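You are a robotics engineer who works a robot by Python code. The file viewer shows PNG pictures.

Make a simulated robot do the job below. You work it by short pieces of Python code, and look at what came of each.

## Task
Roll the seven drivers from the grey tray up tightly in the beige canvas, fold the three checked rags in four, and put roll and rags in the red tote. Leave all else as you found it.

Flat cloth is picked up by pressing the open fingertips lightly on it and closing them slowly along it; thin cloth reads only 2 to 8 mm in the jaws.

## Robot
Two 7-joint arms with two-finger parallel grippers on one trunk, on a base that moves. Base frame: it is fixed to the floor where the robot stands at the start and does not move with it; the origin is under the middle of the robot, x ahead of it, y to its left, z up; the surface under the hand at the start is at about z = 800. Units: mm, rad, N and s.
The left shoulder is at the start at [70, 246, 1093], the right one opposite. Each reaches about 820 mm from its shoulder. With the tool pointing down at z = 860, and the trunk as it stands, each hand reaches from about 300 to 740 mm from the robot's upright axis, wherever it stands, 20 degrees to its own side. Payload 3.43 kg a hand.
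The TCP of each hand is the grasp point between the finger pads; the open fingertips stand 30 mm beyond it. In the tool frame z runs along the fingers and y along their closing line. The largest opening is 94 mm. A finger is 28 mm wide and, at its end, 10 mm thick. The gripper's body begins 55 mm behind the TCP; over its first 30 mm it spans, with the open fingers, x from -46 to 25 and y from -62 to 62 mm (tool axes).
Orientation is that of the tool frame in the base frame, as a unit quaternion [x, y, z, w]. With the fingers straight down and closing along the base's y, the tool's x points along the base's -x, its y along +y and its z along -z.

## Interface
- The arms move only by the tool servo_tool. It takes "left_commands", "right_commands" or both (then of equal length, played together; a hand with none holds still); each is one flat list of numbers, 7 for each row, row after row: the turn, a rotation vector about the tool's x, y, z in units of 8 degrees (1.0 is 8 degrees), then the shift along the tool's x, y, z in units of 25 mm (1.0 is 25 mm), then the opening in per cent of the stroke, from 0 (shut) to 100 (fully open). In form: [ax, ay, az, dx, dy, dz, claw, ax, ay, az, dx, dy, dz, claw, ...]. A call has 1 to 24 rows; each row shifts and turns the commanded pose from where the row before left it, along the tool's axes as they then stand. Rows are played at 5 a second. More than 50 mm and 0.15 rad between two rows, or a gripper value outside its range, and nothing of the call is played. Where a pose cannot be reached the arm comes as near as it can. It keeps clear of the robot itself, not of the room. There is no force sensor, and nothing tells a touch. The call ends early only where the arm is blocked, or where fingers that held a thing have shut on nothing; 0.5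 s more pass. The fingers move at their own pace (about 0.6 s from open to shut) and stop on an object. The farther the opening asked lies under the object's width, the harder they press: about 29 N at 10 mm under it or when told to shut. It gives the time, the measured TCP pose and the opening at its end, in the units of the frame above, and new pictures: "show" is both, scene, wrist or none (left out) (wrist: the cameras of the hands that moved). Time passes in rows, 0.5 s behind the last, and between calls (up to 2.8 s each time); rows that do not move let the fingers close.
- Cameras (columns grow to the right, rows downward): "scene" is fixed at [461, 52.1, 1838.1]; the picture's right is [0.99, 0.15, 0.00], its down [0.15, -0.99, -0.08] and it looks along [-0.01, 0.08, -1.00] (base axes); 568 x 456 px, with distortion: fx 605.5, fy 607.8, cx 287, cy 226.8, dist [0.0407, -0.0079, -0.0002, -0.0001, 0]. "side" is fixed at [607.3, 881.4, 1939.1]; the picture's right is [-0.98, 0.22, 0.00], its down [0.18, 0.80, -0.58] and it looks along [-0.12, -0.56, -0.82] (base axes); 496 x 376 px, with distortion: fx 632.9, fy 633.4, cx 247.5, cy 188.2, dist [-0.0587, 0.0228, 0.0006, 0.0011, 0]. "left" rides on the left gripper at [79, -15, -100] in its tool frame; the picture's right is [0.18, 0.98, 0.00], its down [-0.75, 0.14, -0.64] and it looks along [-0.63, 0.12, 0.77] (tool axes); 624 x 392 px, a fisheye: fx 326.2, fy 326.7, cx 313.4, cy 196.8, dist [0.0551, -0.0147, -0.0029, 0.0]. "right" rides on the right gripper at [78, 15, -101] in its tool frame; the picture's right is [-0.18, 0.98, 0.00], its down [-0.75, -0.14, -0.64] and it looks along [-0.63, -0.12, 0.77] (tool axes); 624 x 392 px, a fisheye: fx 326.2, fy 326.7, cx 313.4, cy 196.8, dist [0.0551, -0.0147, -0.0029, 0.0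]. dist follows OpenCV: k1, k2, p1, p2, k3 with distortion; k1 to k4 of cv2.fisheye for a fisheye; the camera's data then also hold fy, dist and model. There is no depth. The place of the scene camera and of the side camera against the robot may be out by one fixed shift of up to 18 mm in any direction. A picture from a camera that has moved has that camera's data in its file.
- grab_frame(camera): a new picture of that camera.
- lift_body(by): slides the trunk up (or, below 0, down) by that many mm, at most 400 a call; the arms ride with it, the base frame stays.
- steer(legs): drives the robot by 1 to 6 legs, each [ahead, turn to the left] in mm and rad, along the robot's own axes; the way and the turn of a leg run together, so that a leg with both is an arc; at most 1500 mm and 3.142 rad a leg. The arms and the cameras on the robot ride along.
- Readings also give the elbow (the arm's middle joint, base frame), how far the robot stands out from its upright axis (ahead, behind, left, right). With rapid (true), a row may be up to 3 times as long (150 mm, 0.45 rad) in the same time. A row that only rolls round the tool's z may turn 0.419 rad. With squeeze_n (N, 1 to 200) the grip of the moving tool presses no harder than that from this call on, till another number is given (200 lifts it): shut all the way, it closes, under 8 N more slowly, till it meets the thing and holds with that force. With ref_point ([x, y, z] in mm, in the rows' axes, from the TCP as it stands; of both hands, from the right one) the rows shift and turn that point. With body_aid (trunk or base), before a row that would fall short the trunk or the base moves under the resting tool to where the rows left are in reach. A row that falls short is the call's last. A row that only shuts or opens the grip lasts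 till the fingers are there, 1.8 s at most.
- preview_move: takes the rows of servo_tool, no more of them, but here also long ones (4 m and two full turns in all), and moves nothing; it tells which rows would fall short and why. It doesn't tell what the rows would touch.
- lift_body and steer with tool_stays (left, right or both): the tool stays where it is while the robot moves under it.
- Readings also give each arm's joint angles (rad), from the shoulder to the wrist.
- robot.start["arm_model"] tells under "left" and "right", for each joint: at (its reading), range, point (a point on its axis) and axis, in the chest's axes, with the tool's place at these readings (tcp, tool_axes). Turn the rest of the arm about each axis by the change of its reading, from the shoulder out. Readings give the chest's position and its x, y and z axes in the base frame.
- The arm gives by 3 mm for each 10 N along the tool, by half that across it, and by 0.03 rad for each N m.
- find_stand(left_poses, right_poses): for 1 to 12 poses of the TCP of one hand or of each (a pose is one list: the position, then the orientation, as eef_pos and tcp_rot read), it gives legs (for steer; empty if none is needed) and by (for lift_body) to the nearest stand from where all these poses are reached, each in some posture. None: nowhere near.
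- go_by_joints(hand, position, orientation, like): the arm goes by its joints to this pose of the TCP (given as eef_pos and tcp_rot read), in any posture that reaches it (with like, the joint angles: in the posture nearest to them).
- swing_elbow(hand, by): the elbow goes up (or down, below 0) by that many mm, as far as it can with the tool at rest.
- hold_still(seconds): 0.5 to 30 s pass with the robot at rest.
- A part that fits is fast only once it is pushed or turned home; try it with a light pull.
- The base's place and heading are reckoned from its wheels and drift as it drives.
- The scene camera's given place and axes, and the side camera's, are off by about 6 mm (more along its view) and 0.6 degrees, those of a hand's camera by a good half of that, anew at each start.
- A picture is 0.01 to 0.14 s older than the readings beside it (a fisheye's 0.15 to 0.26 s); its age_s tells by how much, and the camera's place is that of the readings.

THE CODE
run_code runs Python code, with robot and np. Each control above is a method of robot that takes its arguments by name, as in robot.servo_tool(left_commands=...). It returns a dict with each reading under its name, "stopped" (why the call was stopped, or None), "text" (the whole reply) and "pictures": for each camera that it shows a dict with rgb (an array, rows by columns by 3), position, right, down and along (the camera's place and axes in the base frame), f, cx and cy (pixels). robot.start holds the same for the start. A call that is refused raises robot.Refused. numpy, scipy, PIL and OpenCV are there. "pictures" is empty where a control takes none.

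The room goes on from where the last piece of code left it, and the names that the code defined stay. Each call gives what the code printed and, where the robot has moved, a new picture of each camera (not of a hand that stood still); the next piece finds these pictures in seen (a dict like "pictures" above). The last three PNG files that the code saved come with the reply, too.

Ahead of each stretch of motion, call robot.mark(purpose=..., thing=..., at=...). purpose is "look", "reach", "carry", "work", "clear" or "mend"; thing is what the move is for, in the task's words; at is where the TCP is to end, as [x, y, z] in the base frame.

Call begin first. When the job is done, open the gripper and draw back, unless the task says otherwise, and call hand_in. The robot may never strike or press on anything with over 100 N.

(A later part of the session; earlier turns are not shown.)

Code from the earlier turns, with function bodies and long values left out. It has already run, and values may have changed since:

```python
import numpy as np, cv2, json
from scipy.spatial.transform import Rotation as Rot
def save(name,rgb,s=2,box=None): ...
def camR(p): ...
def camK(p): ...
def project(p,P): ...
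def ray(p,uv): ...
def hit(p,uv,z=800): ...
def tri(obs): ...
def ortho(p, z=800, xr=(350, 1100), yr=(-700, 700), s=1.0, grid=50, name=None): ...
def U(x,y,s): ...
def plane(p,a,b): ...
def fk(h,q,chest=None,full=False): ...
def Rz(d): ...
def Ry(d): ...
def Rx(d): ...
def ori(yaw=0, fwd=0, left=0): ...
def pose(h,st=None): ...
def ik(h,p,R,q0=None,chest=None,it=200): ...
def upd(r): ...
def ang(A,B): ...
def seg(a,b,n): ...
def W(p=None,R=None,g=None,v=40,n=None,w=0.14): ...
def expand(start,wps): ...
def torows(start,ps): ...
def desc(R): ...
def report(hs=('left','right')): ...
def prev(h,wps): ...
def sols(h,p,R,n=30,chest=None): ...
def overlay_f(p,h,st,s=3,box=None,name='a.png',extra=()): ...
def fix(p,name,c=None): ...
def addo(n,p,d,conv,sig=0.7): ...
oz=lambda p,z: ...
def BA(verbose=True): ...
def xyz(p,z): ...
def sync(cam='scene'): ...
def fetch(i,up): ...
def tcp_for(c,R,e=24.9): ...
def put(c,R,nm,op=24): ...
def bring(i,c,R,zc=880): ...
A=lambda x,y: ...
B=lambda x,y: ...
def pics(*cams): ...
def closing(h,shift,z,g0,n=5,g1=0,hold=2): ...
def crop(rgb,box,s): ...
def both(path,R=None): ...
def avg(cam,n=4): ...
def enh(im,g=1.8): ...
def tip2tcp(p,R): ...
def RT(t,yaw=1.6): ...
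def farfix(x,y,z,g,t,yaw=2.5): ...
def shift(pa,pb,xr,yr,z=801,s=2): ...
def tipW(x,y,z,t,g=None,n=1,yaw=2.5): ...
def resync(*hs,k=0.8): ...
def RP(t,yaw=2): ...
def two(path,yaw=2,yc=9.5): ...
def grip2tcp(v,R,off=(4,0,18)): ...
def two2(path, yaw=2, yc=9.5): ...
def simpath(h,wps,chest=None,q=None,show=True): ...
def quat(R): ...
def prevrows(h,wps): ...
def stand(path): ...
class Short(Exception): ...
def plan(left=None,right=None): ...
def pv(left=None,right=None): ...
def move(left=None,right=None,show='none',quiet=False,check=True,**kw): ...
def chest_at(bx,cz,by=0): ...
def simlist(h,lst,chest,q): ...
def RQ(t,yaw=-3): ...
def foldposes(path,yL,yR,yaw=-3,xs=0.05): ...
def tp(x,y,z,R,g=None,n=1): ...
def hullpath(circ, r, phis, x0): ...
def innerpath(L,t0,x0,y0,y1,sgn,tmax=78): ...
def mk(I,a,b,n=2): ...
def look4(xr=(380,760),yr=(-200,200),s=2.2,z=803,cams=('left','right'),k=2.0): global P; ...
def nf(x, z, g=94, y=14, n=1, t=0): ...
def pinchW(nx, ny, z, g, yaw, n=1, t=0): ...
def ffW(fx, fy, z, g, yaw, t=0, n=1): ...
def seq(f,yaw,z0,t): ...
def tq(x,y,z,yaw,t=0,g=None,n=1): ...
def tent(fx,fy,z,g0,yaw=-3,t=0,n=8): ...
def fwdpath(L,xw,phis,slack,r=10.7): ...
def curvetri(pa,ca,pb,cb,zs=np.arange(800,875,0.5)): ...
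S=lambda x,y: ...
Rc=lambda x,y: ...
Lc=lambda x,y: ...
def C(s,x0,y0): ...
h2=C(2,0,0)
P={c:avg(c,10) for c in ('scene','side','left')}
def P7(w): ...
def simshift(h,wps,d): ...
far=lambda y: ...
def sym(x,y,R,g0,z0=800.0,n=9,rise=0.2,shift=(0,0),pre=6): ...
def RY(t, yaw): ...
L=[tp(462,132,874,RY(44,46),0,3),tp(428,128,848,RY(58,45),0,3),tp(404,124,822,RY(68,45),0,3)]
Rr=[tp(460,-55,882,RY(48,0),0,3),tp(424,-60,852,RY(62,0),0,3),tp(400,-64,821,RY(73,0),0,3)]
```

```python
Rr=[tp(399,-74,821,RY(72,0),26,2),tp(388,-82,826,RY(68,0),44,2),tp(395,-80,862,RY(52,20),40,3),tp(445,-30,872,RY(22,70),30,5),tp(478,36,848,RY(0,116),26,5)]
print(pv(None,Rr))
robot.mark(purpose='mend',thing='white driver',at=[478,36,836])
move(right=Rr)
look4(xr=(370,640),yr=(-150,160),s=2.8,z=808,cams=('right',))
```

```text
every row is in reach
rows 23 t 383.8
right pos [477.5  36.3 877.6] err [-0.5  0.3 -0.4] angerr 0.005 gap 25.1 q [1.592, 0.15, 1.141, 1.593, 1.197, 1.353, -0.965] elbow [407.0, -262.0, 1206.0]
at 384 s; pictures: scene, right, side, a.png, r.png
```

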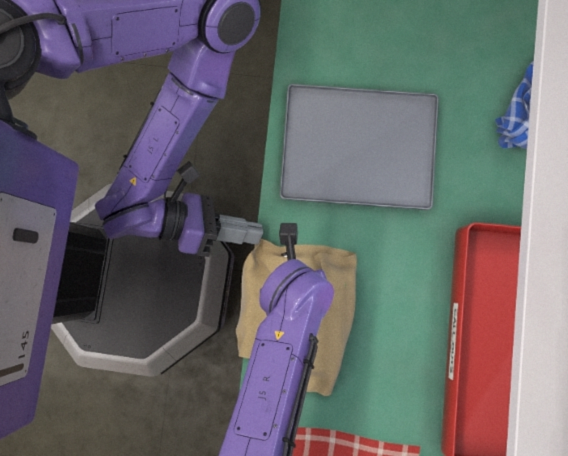

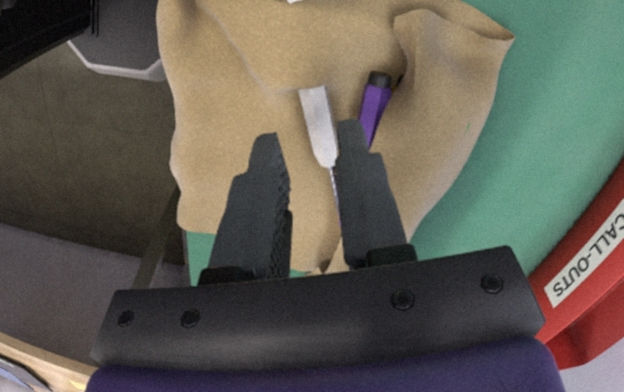

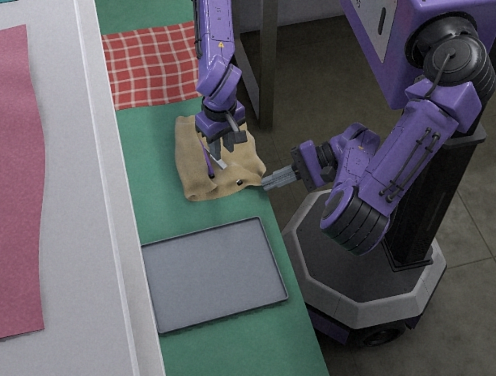

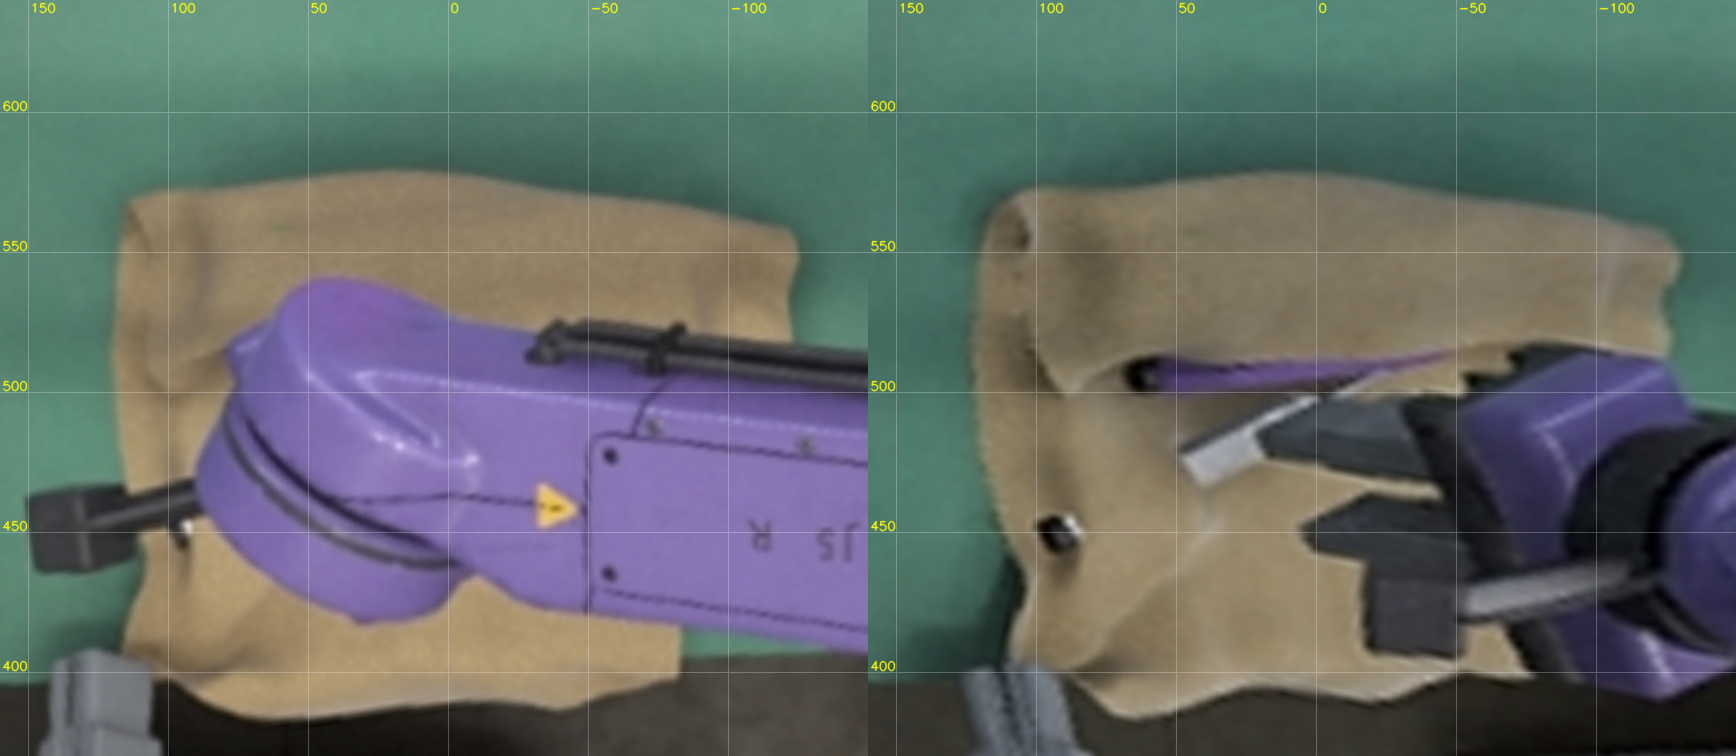

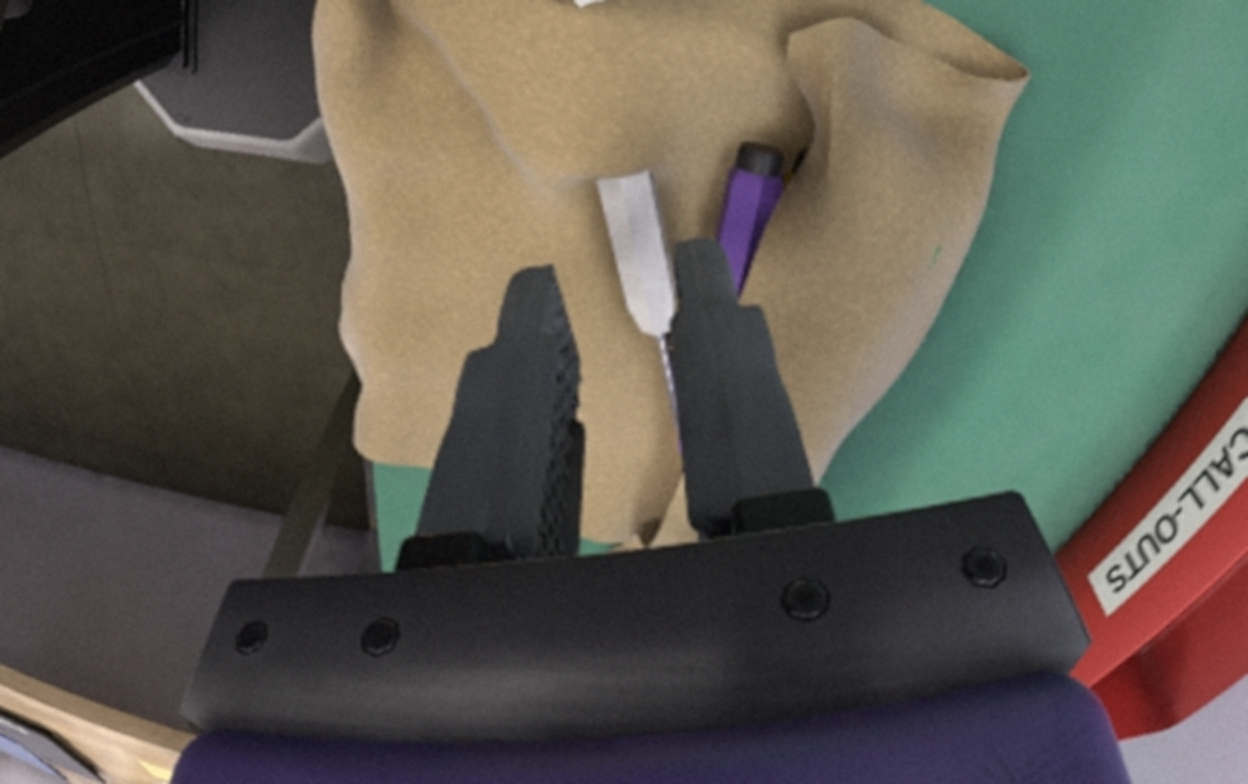

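```python
def uvof(p,x,y,z): return project(p,[x,y,z])[0]
print('pierce',tri([(P['right'],h2(624,176)),(P['side'],uvof(P['side'],472,45,808))]))
print('purple cap',tri([(P['right'],h2(761,150)),(P['side'],uvof(P['side'],506,65,808))]))
for z in (808,812,816,820): print(z,hit(P['right'],h2(624,176),z),hit(P['right'],h2(657,333),z))
ortho(P['right'],812,(430,540),(-30,100),6,grid=10,name='a.png');
```

```text
pierce (array([472.41341162,  55.33483125, 820.59344513]), [1.3, 1.3])
purple cap (array([505.40802281,  68.67138058, 811.47183464]), [1.3, 1.3])
808 [472.52400464  51.42442358 808.        ] [495.5647633   4.5570817 808.       ]
812 [472.12784878  52.91288509 812.        ] [494.61479061   7.17206526 812.        ]
816 [471.73169293  54.40134659 816.        ] [493.66481792   9.78704881 816.        ]
820 [471.33553707  55.8898081  820.        ] [492.71484524  12.40203236 820.        ]
at 384 s; pictures: a.png
```

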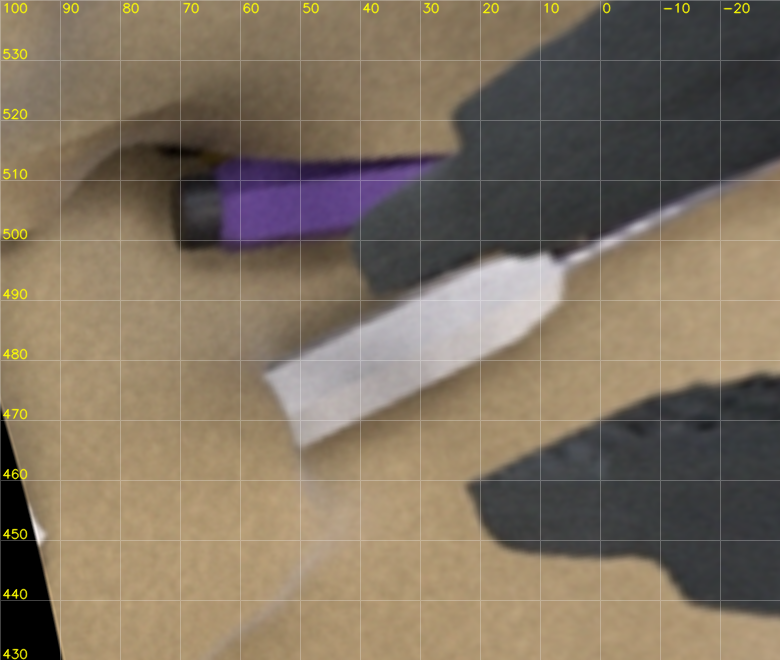

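```python
R=RY(0,116)
move(right=[tp(478,35,825,R,23,2),tp(478,35,805.5,R,23,3),tp(479,35.5,805.5,R,12,1),tp(480,36,805.5,R,0,2)])
R2=RY(0,100)@Rot.from_rotvec([0,0,0]).as_matrix()
move(right=[tp(480,30,812,RY(0,112),0,2),tp(481,15,818,RY(0,106),0,3),tp(482,-5,822,RY(0,102),0,3)])
look4(xr=(370,640),yr=(-150,160),s=2.8,z=808)
```

```text
rows 8 t 385.8
right pos [479.3  35.4 837.6] err [-0.7 -0.6  2.1] angerr 0.007 gap 14.1 q [1.511, 0.12, 1.105, 1.515, 1.168, 1.29, -0.96] elbow [406.0, -254.0, 1181.0]
rows 8 t 388.0
right pos [482.3  -5.4 851.2] err [ 0.3 -0.4 -0.8] angerr 0.004 gap 14.1 q [1.536, 0.271, 1.126, 1.646, 1.121, 1.319, -0.747] elbow [402.0, -297.0, 1189.0]
at 389 s; pictures: scene, right, side, a.png, l.png, r.png
```

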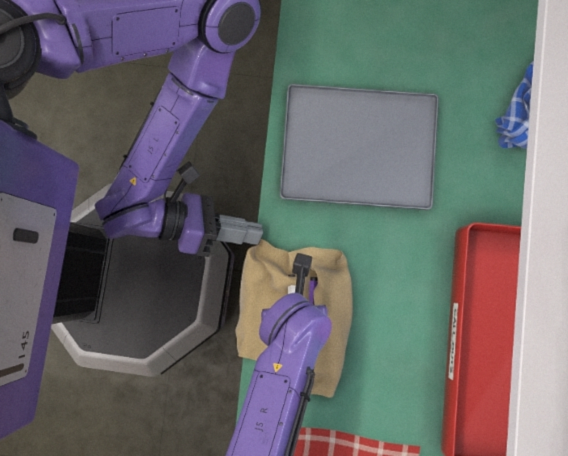

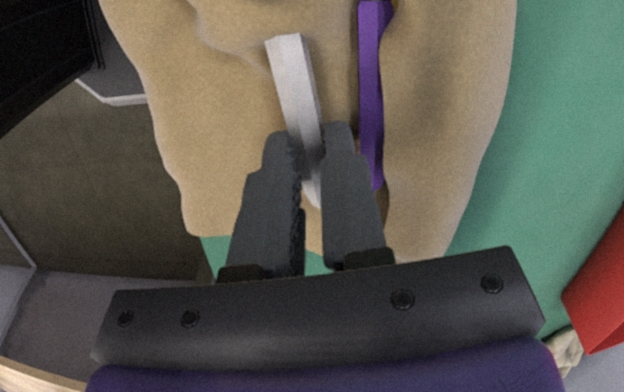

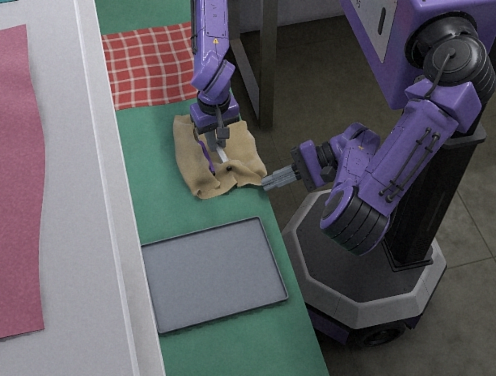

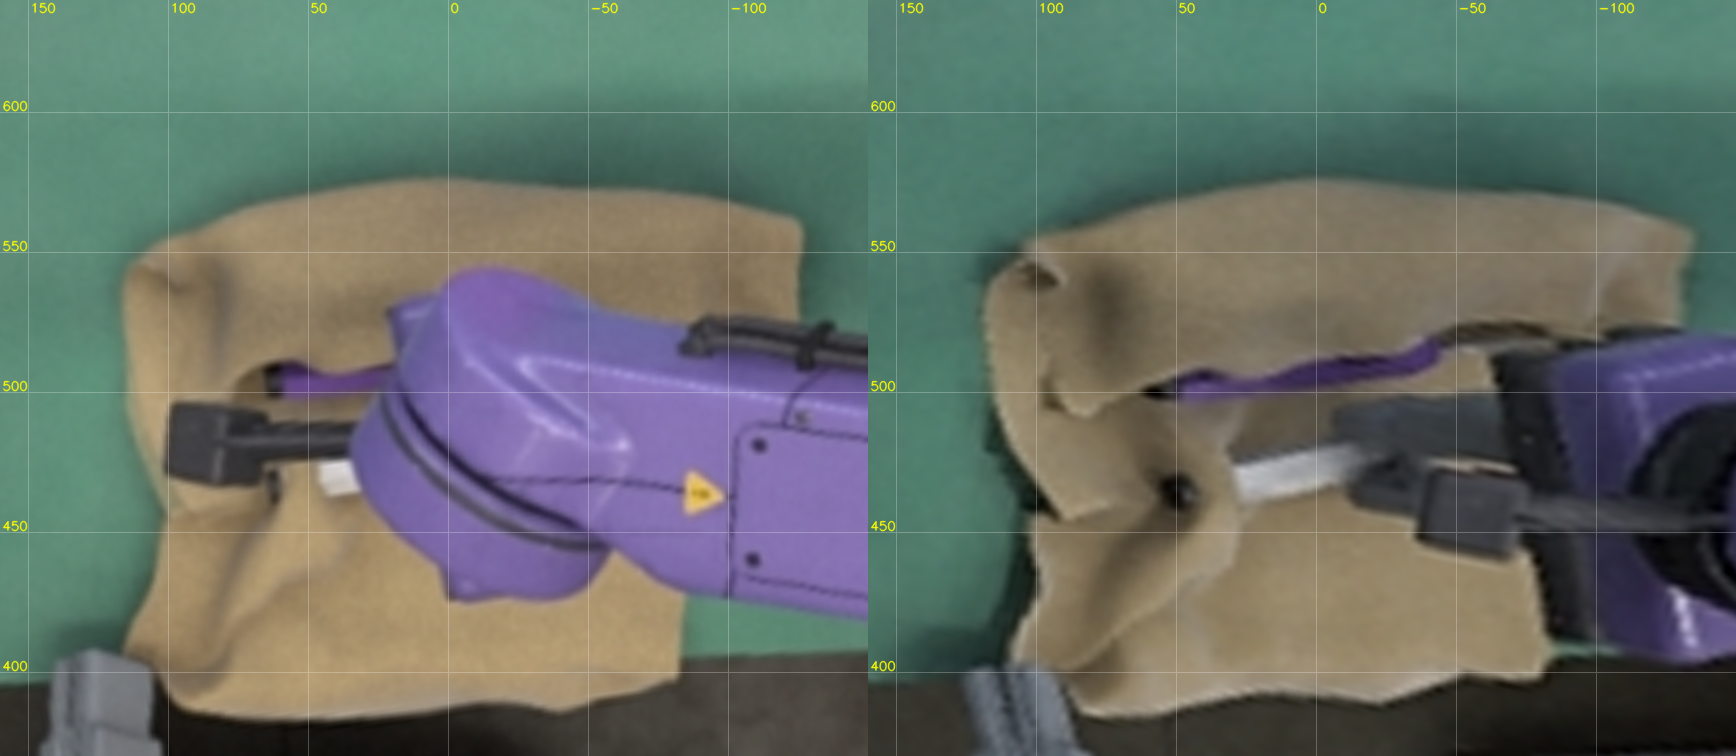

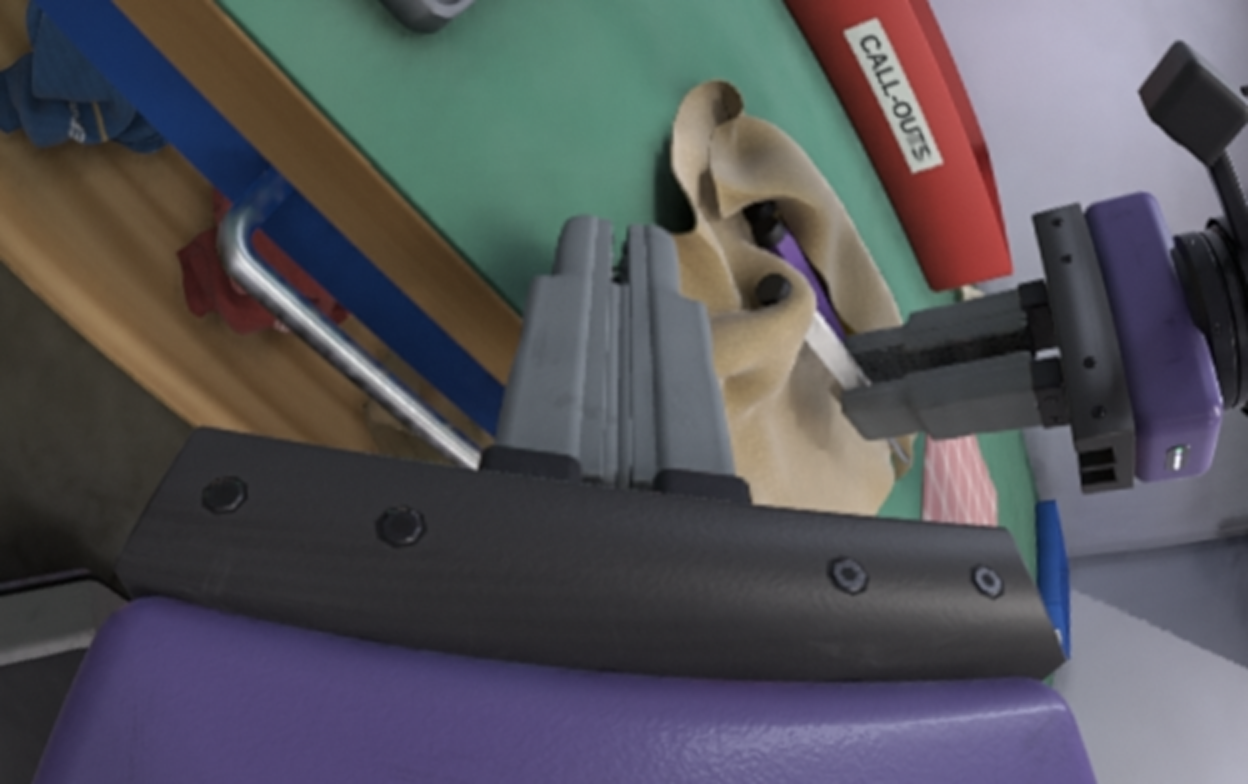

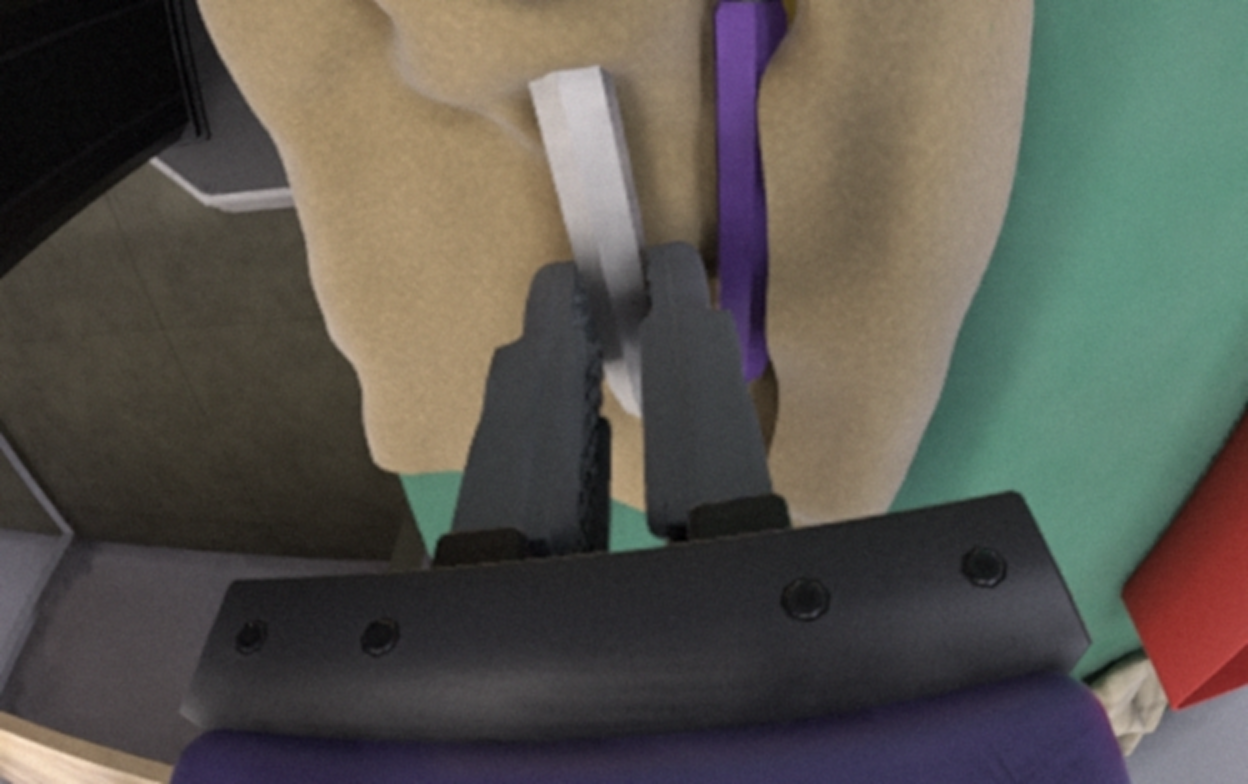

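```python
move(right=[tp(484,-22,824,RY(0,102),0,3),tp(486,-42,826,RY(0,100),0,3)])
look4(xr=(370,640),yr=(-150,160),s=2.8,z=808)
```

```text
rows 6 t 390.4
right pos [486.5 -42.4 855.7] err [ 0.5 -0.4 -0.3] angerr 0.006 gap 14.1 q [1.566, 0.382, 1.107, 1.723, 1.117, 1.306, -0.747] elbow [395.0, -329.0, 1197.0]
at 390 s; pictures: scene, right, side, a.png, l.png, r.png
```

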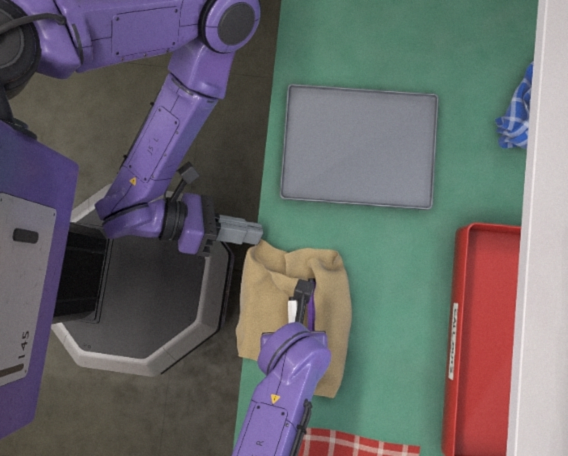

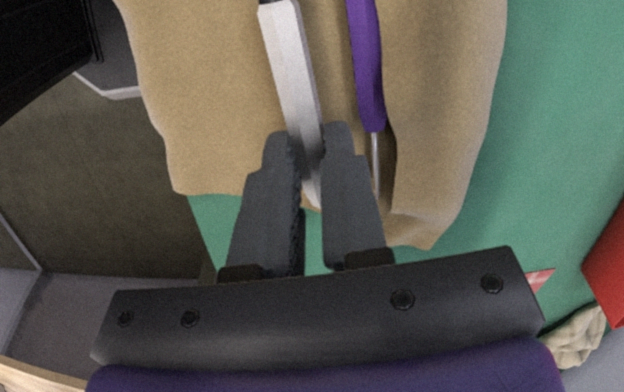

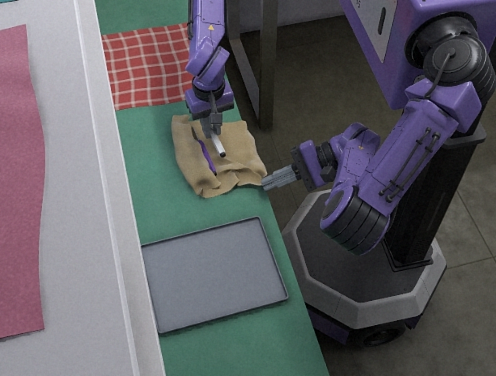

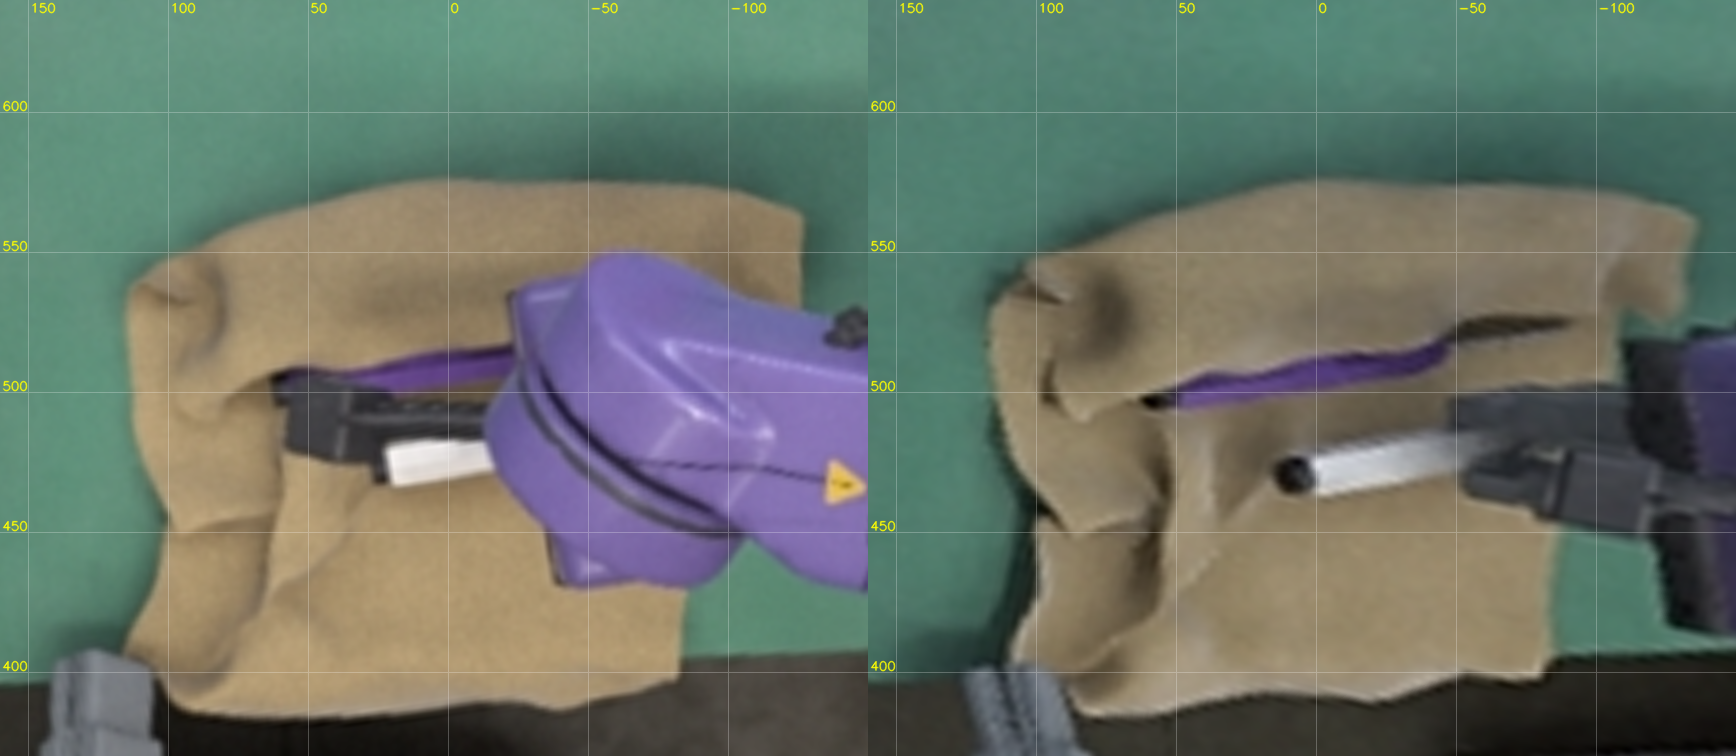

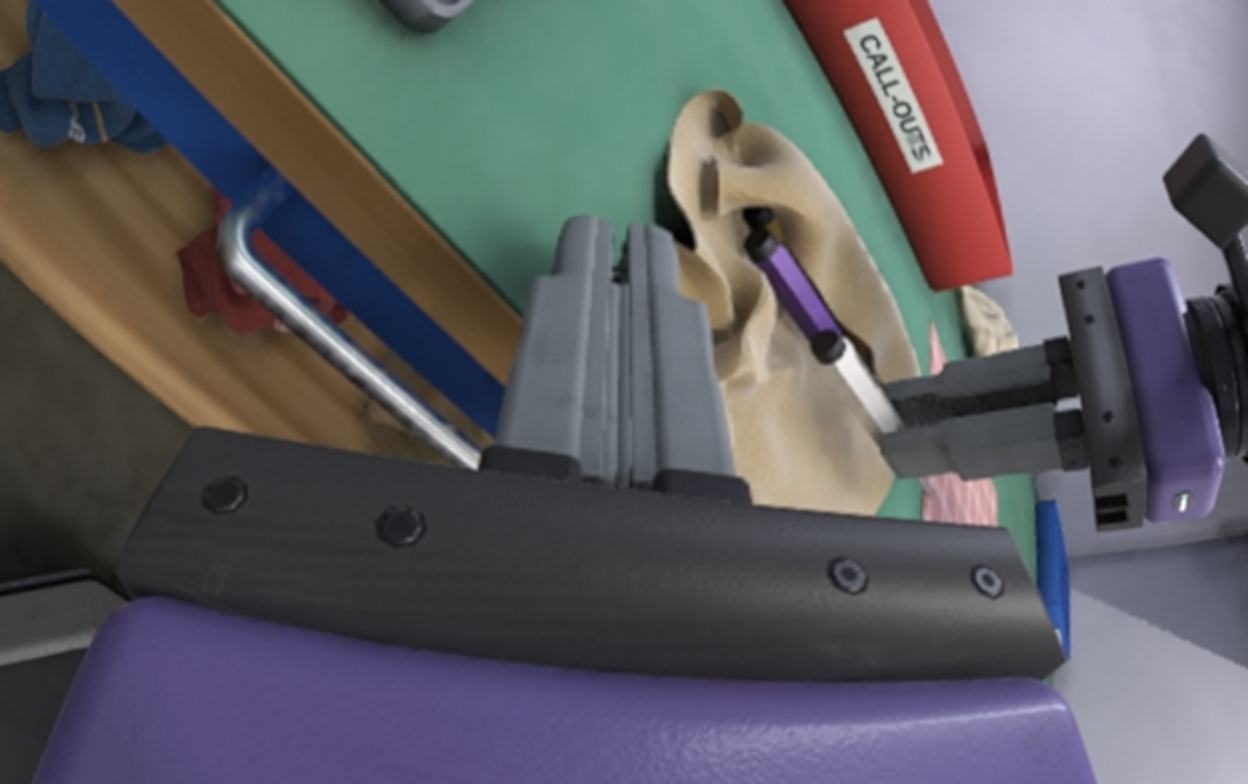

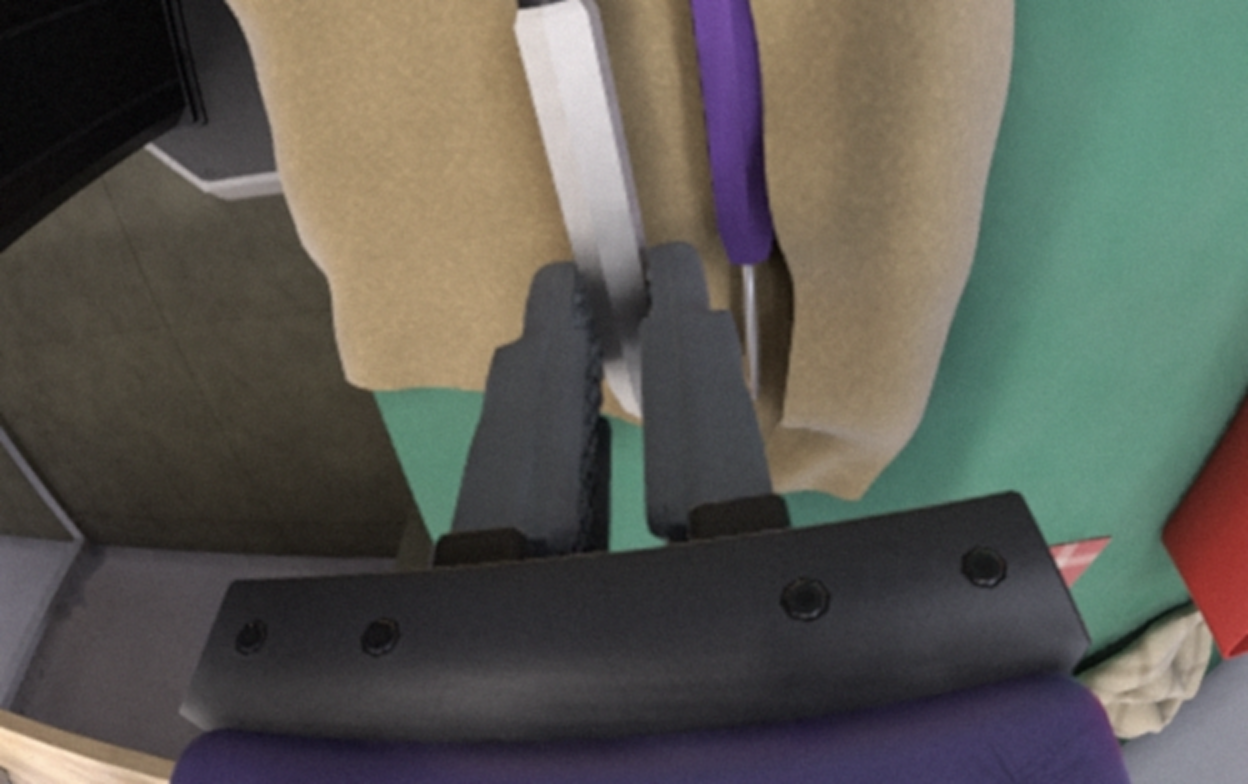

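```python
Rr=[tp(495,-70,850,RY(0,85),0,3),tp(535,-150,848,RY(0,20),0,7),tp(548,-160,822,RY(0,0),0,3),tp(548,-160,804.5,RY(0,0),0,3),W(g=26,n=2),tp(546,-160,840,RY(0,5),26,2)]
L=[W(n=4),tp(390,134,830,RY(68,45),0,4),tp(372,142,815,RY(68,45),0,5)]
print(pv(L,Rr))
robot.mark(purpose='mend',thing='white driver',at=[548,-160,835])
move(left=L,right=Rr)
look4(xr=(350,640),yr=(-190,170),s=2.5,z=808)
```

```text
every row is in reach
rows 22 t 396.1
left pos [344.4 141.3 826.4] err [ 0.2 -0.7  0.2] angerr 0.004 gap 1.9 q [1.096, 0.517, 0.632, 2.211, -2.667, -2.485, 0.909] elbow [335.0, 375.0, 1071.0]
right pos [ 546.  -160.3  870.1] err [ 0.  -0.3  0.1] angerr 0.009 gap 26.4 q [1.504, 0.693, 1.23, 1.679, 1.065, 1.41, 0.532] elbow [356.0, -409.0, 1185.0]
at 396 s; pictures: scene, right, left, side, a.png, l.png, r.png
```

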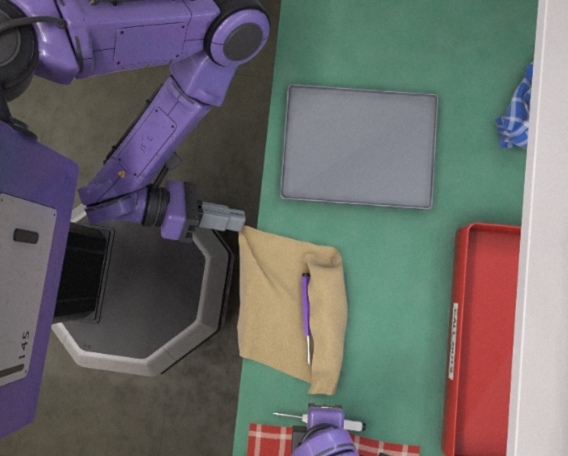

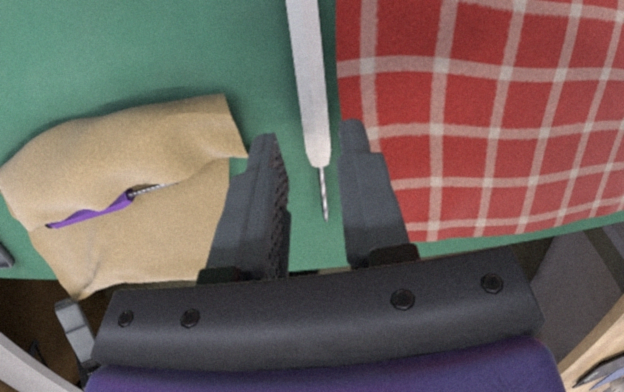

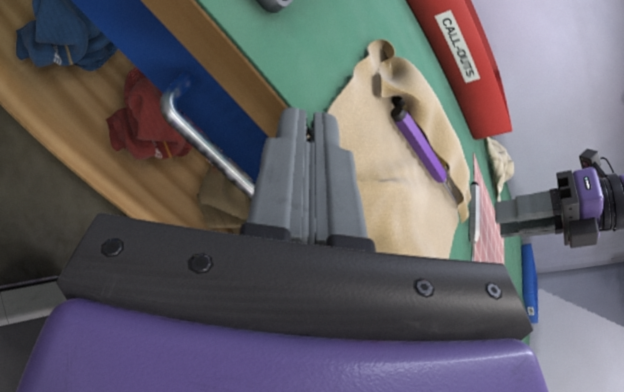

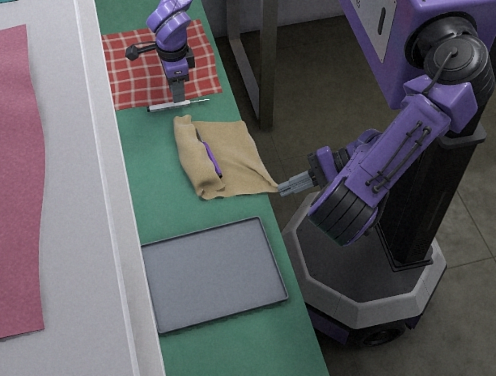

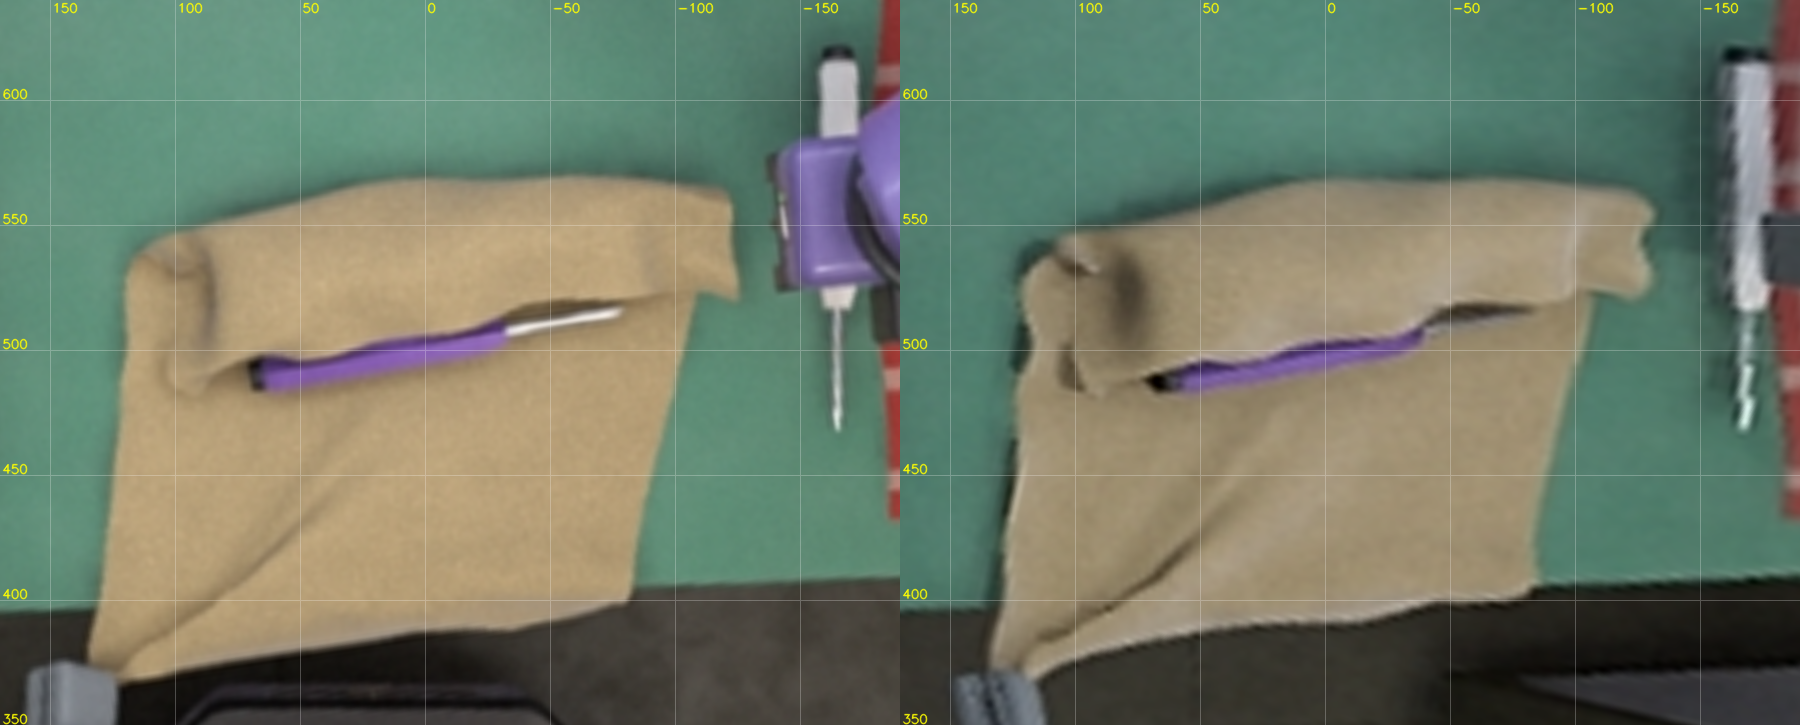

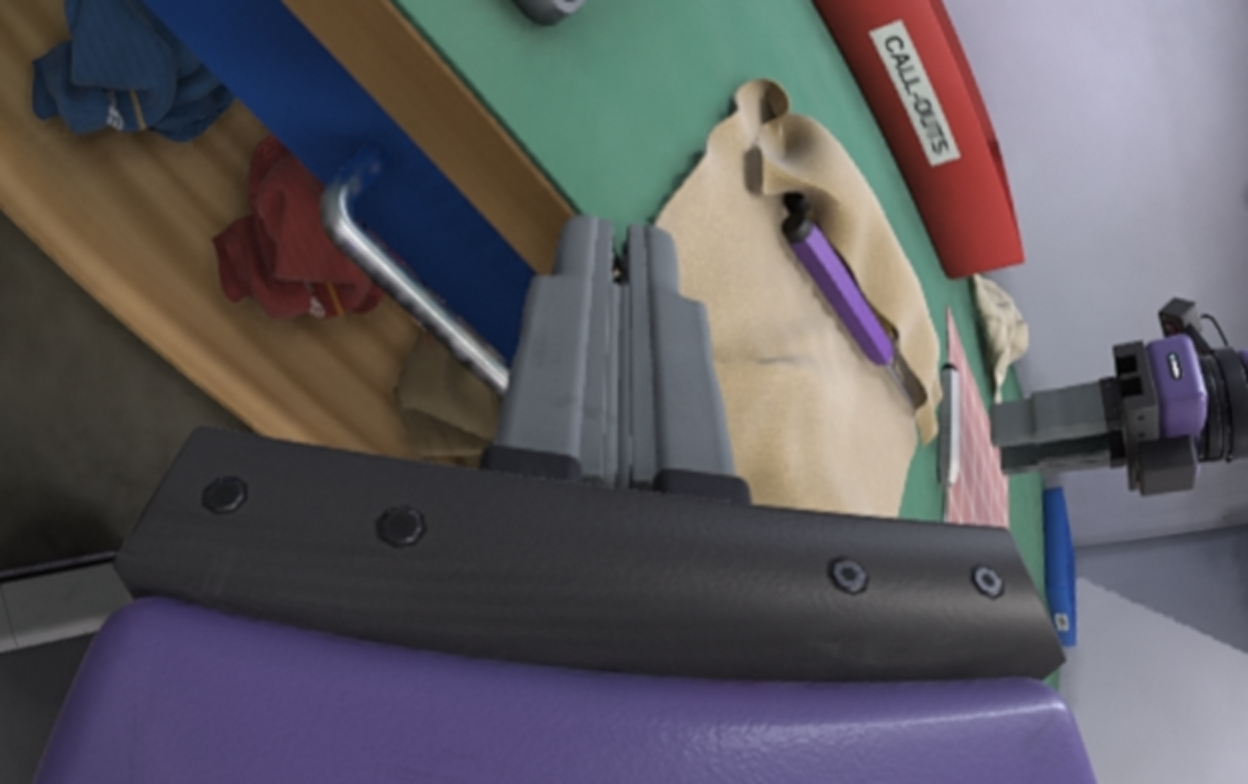

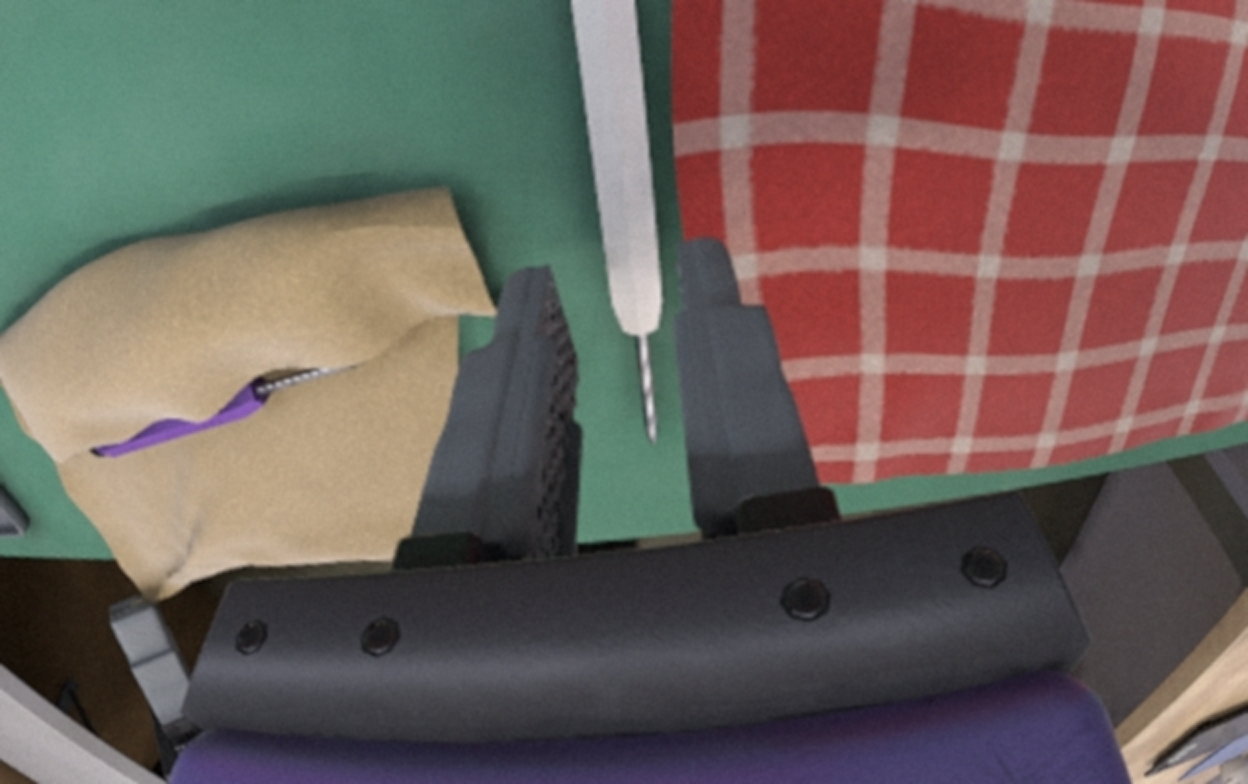

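```python
L=[tp(371,143,813,RY(68,45),24,2),tp(356,146,818,RY(66,45),30,2),tp(375,135,858,RY(54,62),28,3),tp(440,100,852,RY(44,88),26,4),tq(468,88,834,8,40,26,3)]
Rr=[W(n=3),tp(520,-130,858,RY(22,45),26,5),tq(490,-84,836,8,40,26,6)]
print(pv(L,Rr))
robot.mark(purpose='mend',thing='beige canvas',at=[480,86,840])
move(left=L,right=Rr)
P1=P
look4(xr=(350,640),yr=(-190,170),s=2.5,z=812)
```

```text
every row is in reach
rows 16 t 399.7
left pos [449.   84.8 856.7] err [ 0.1 -0.5 -0.3] angerr 0.005 gap 26.9 q [1.321, 0.543, 1.087, 2.161, -2.204, -1.822, 1.056] elbow [364.0, 374.0, 1134.0]
right pos [471.3 -86.7 859.2] err [ 0.4 -0.   0.2] angerr 0.004 gap 26.4 q [1.707, 0.447, 0.74, 2.18, 0.016, 1.33, 0.188] elbow [387.0, -353.0, 1227.0]
at 400 s; pictures: scene, right, left, side, a.png, l.png, r.png
```

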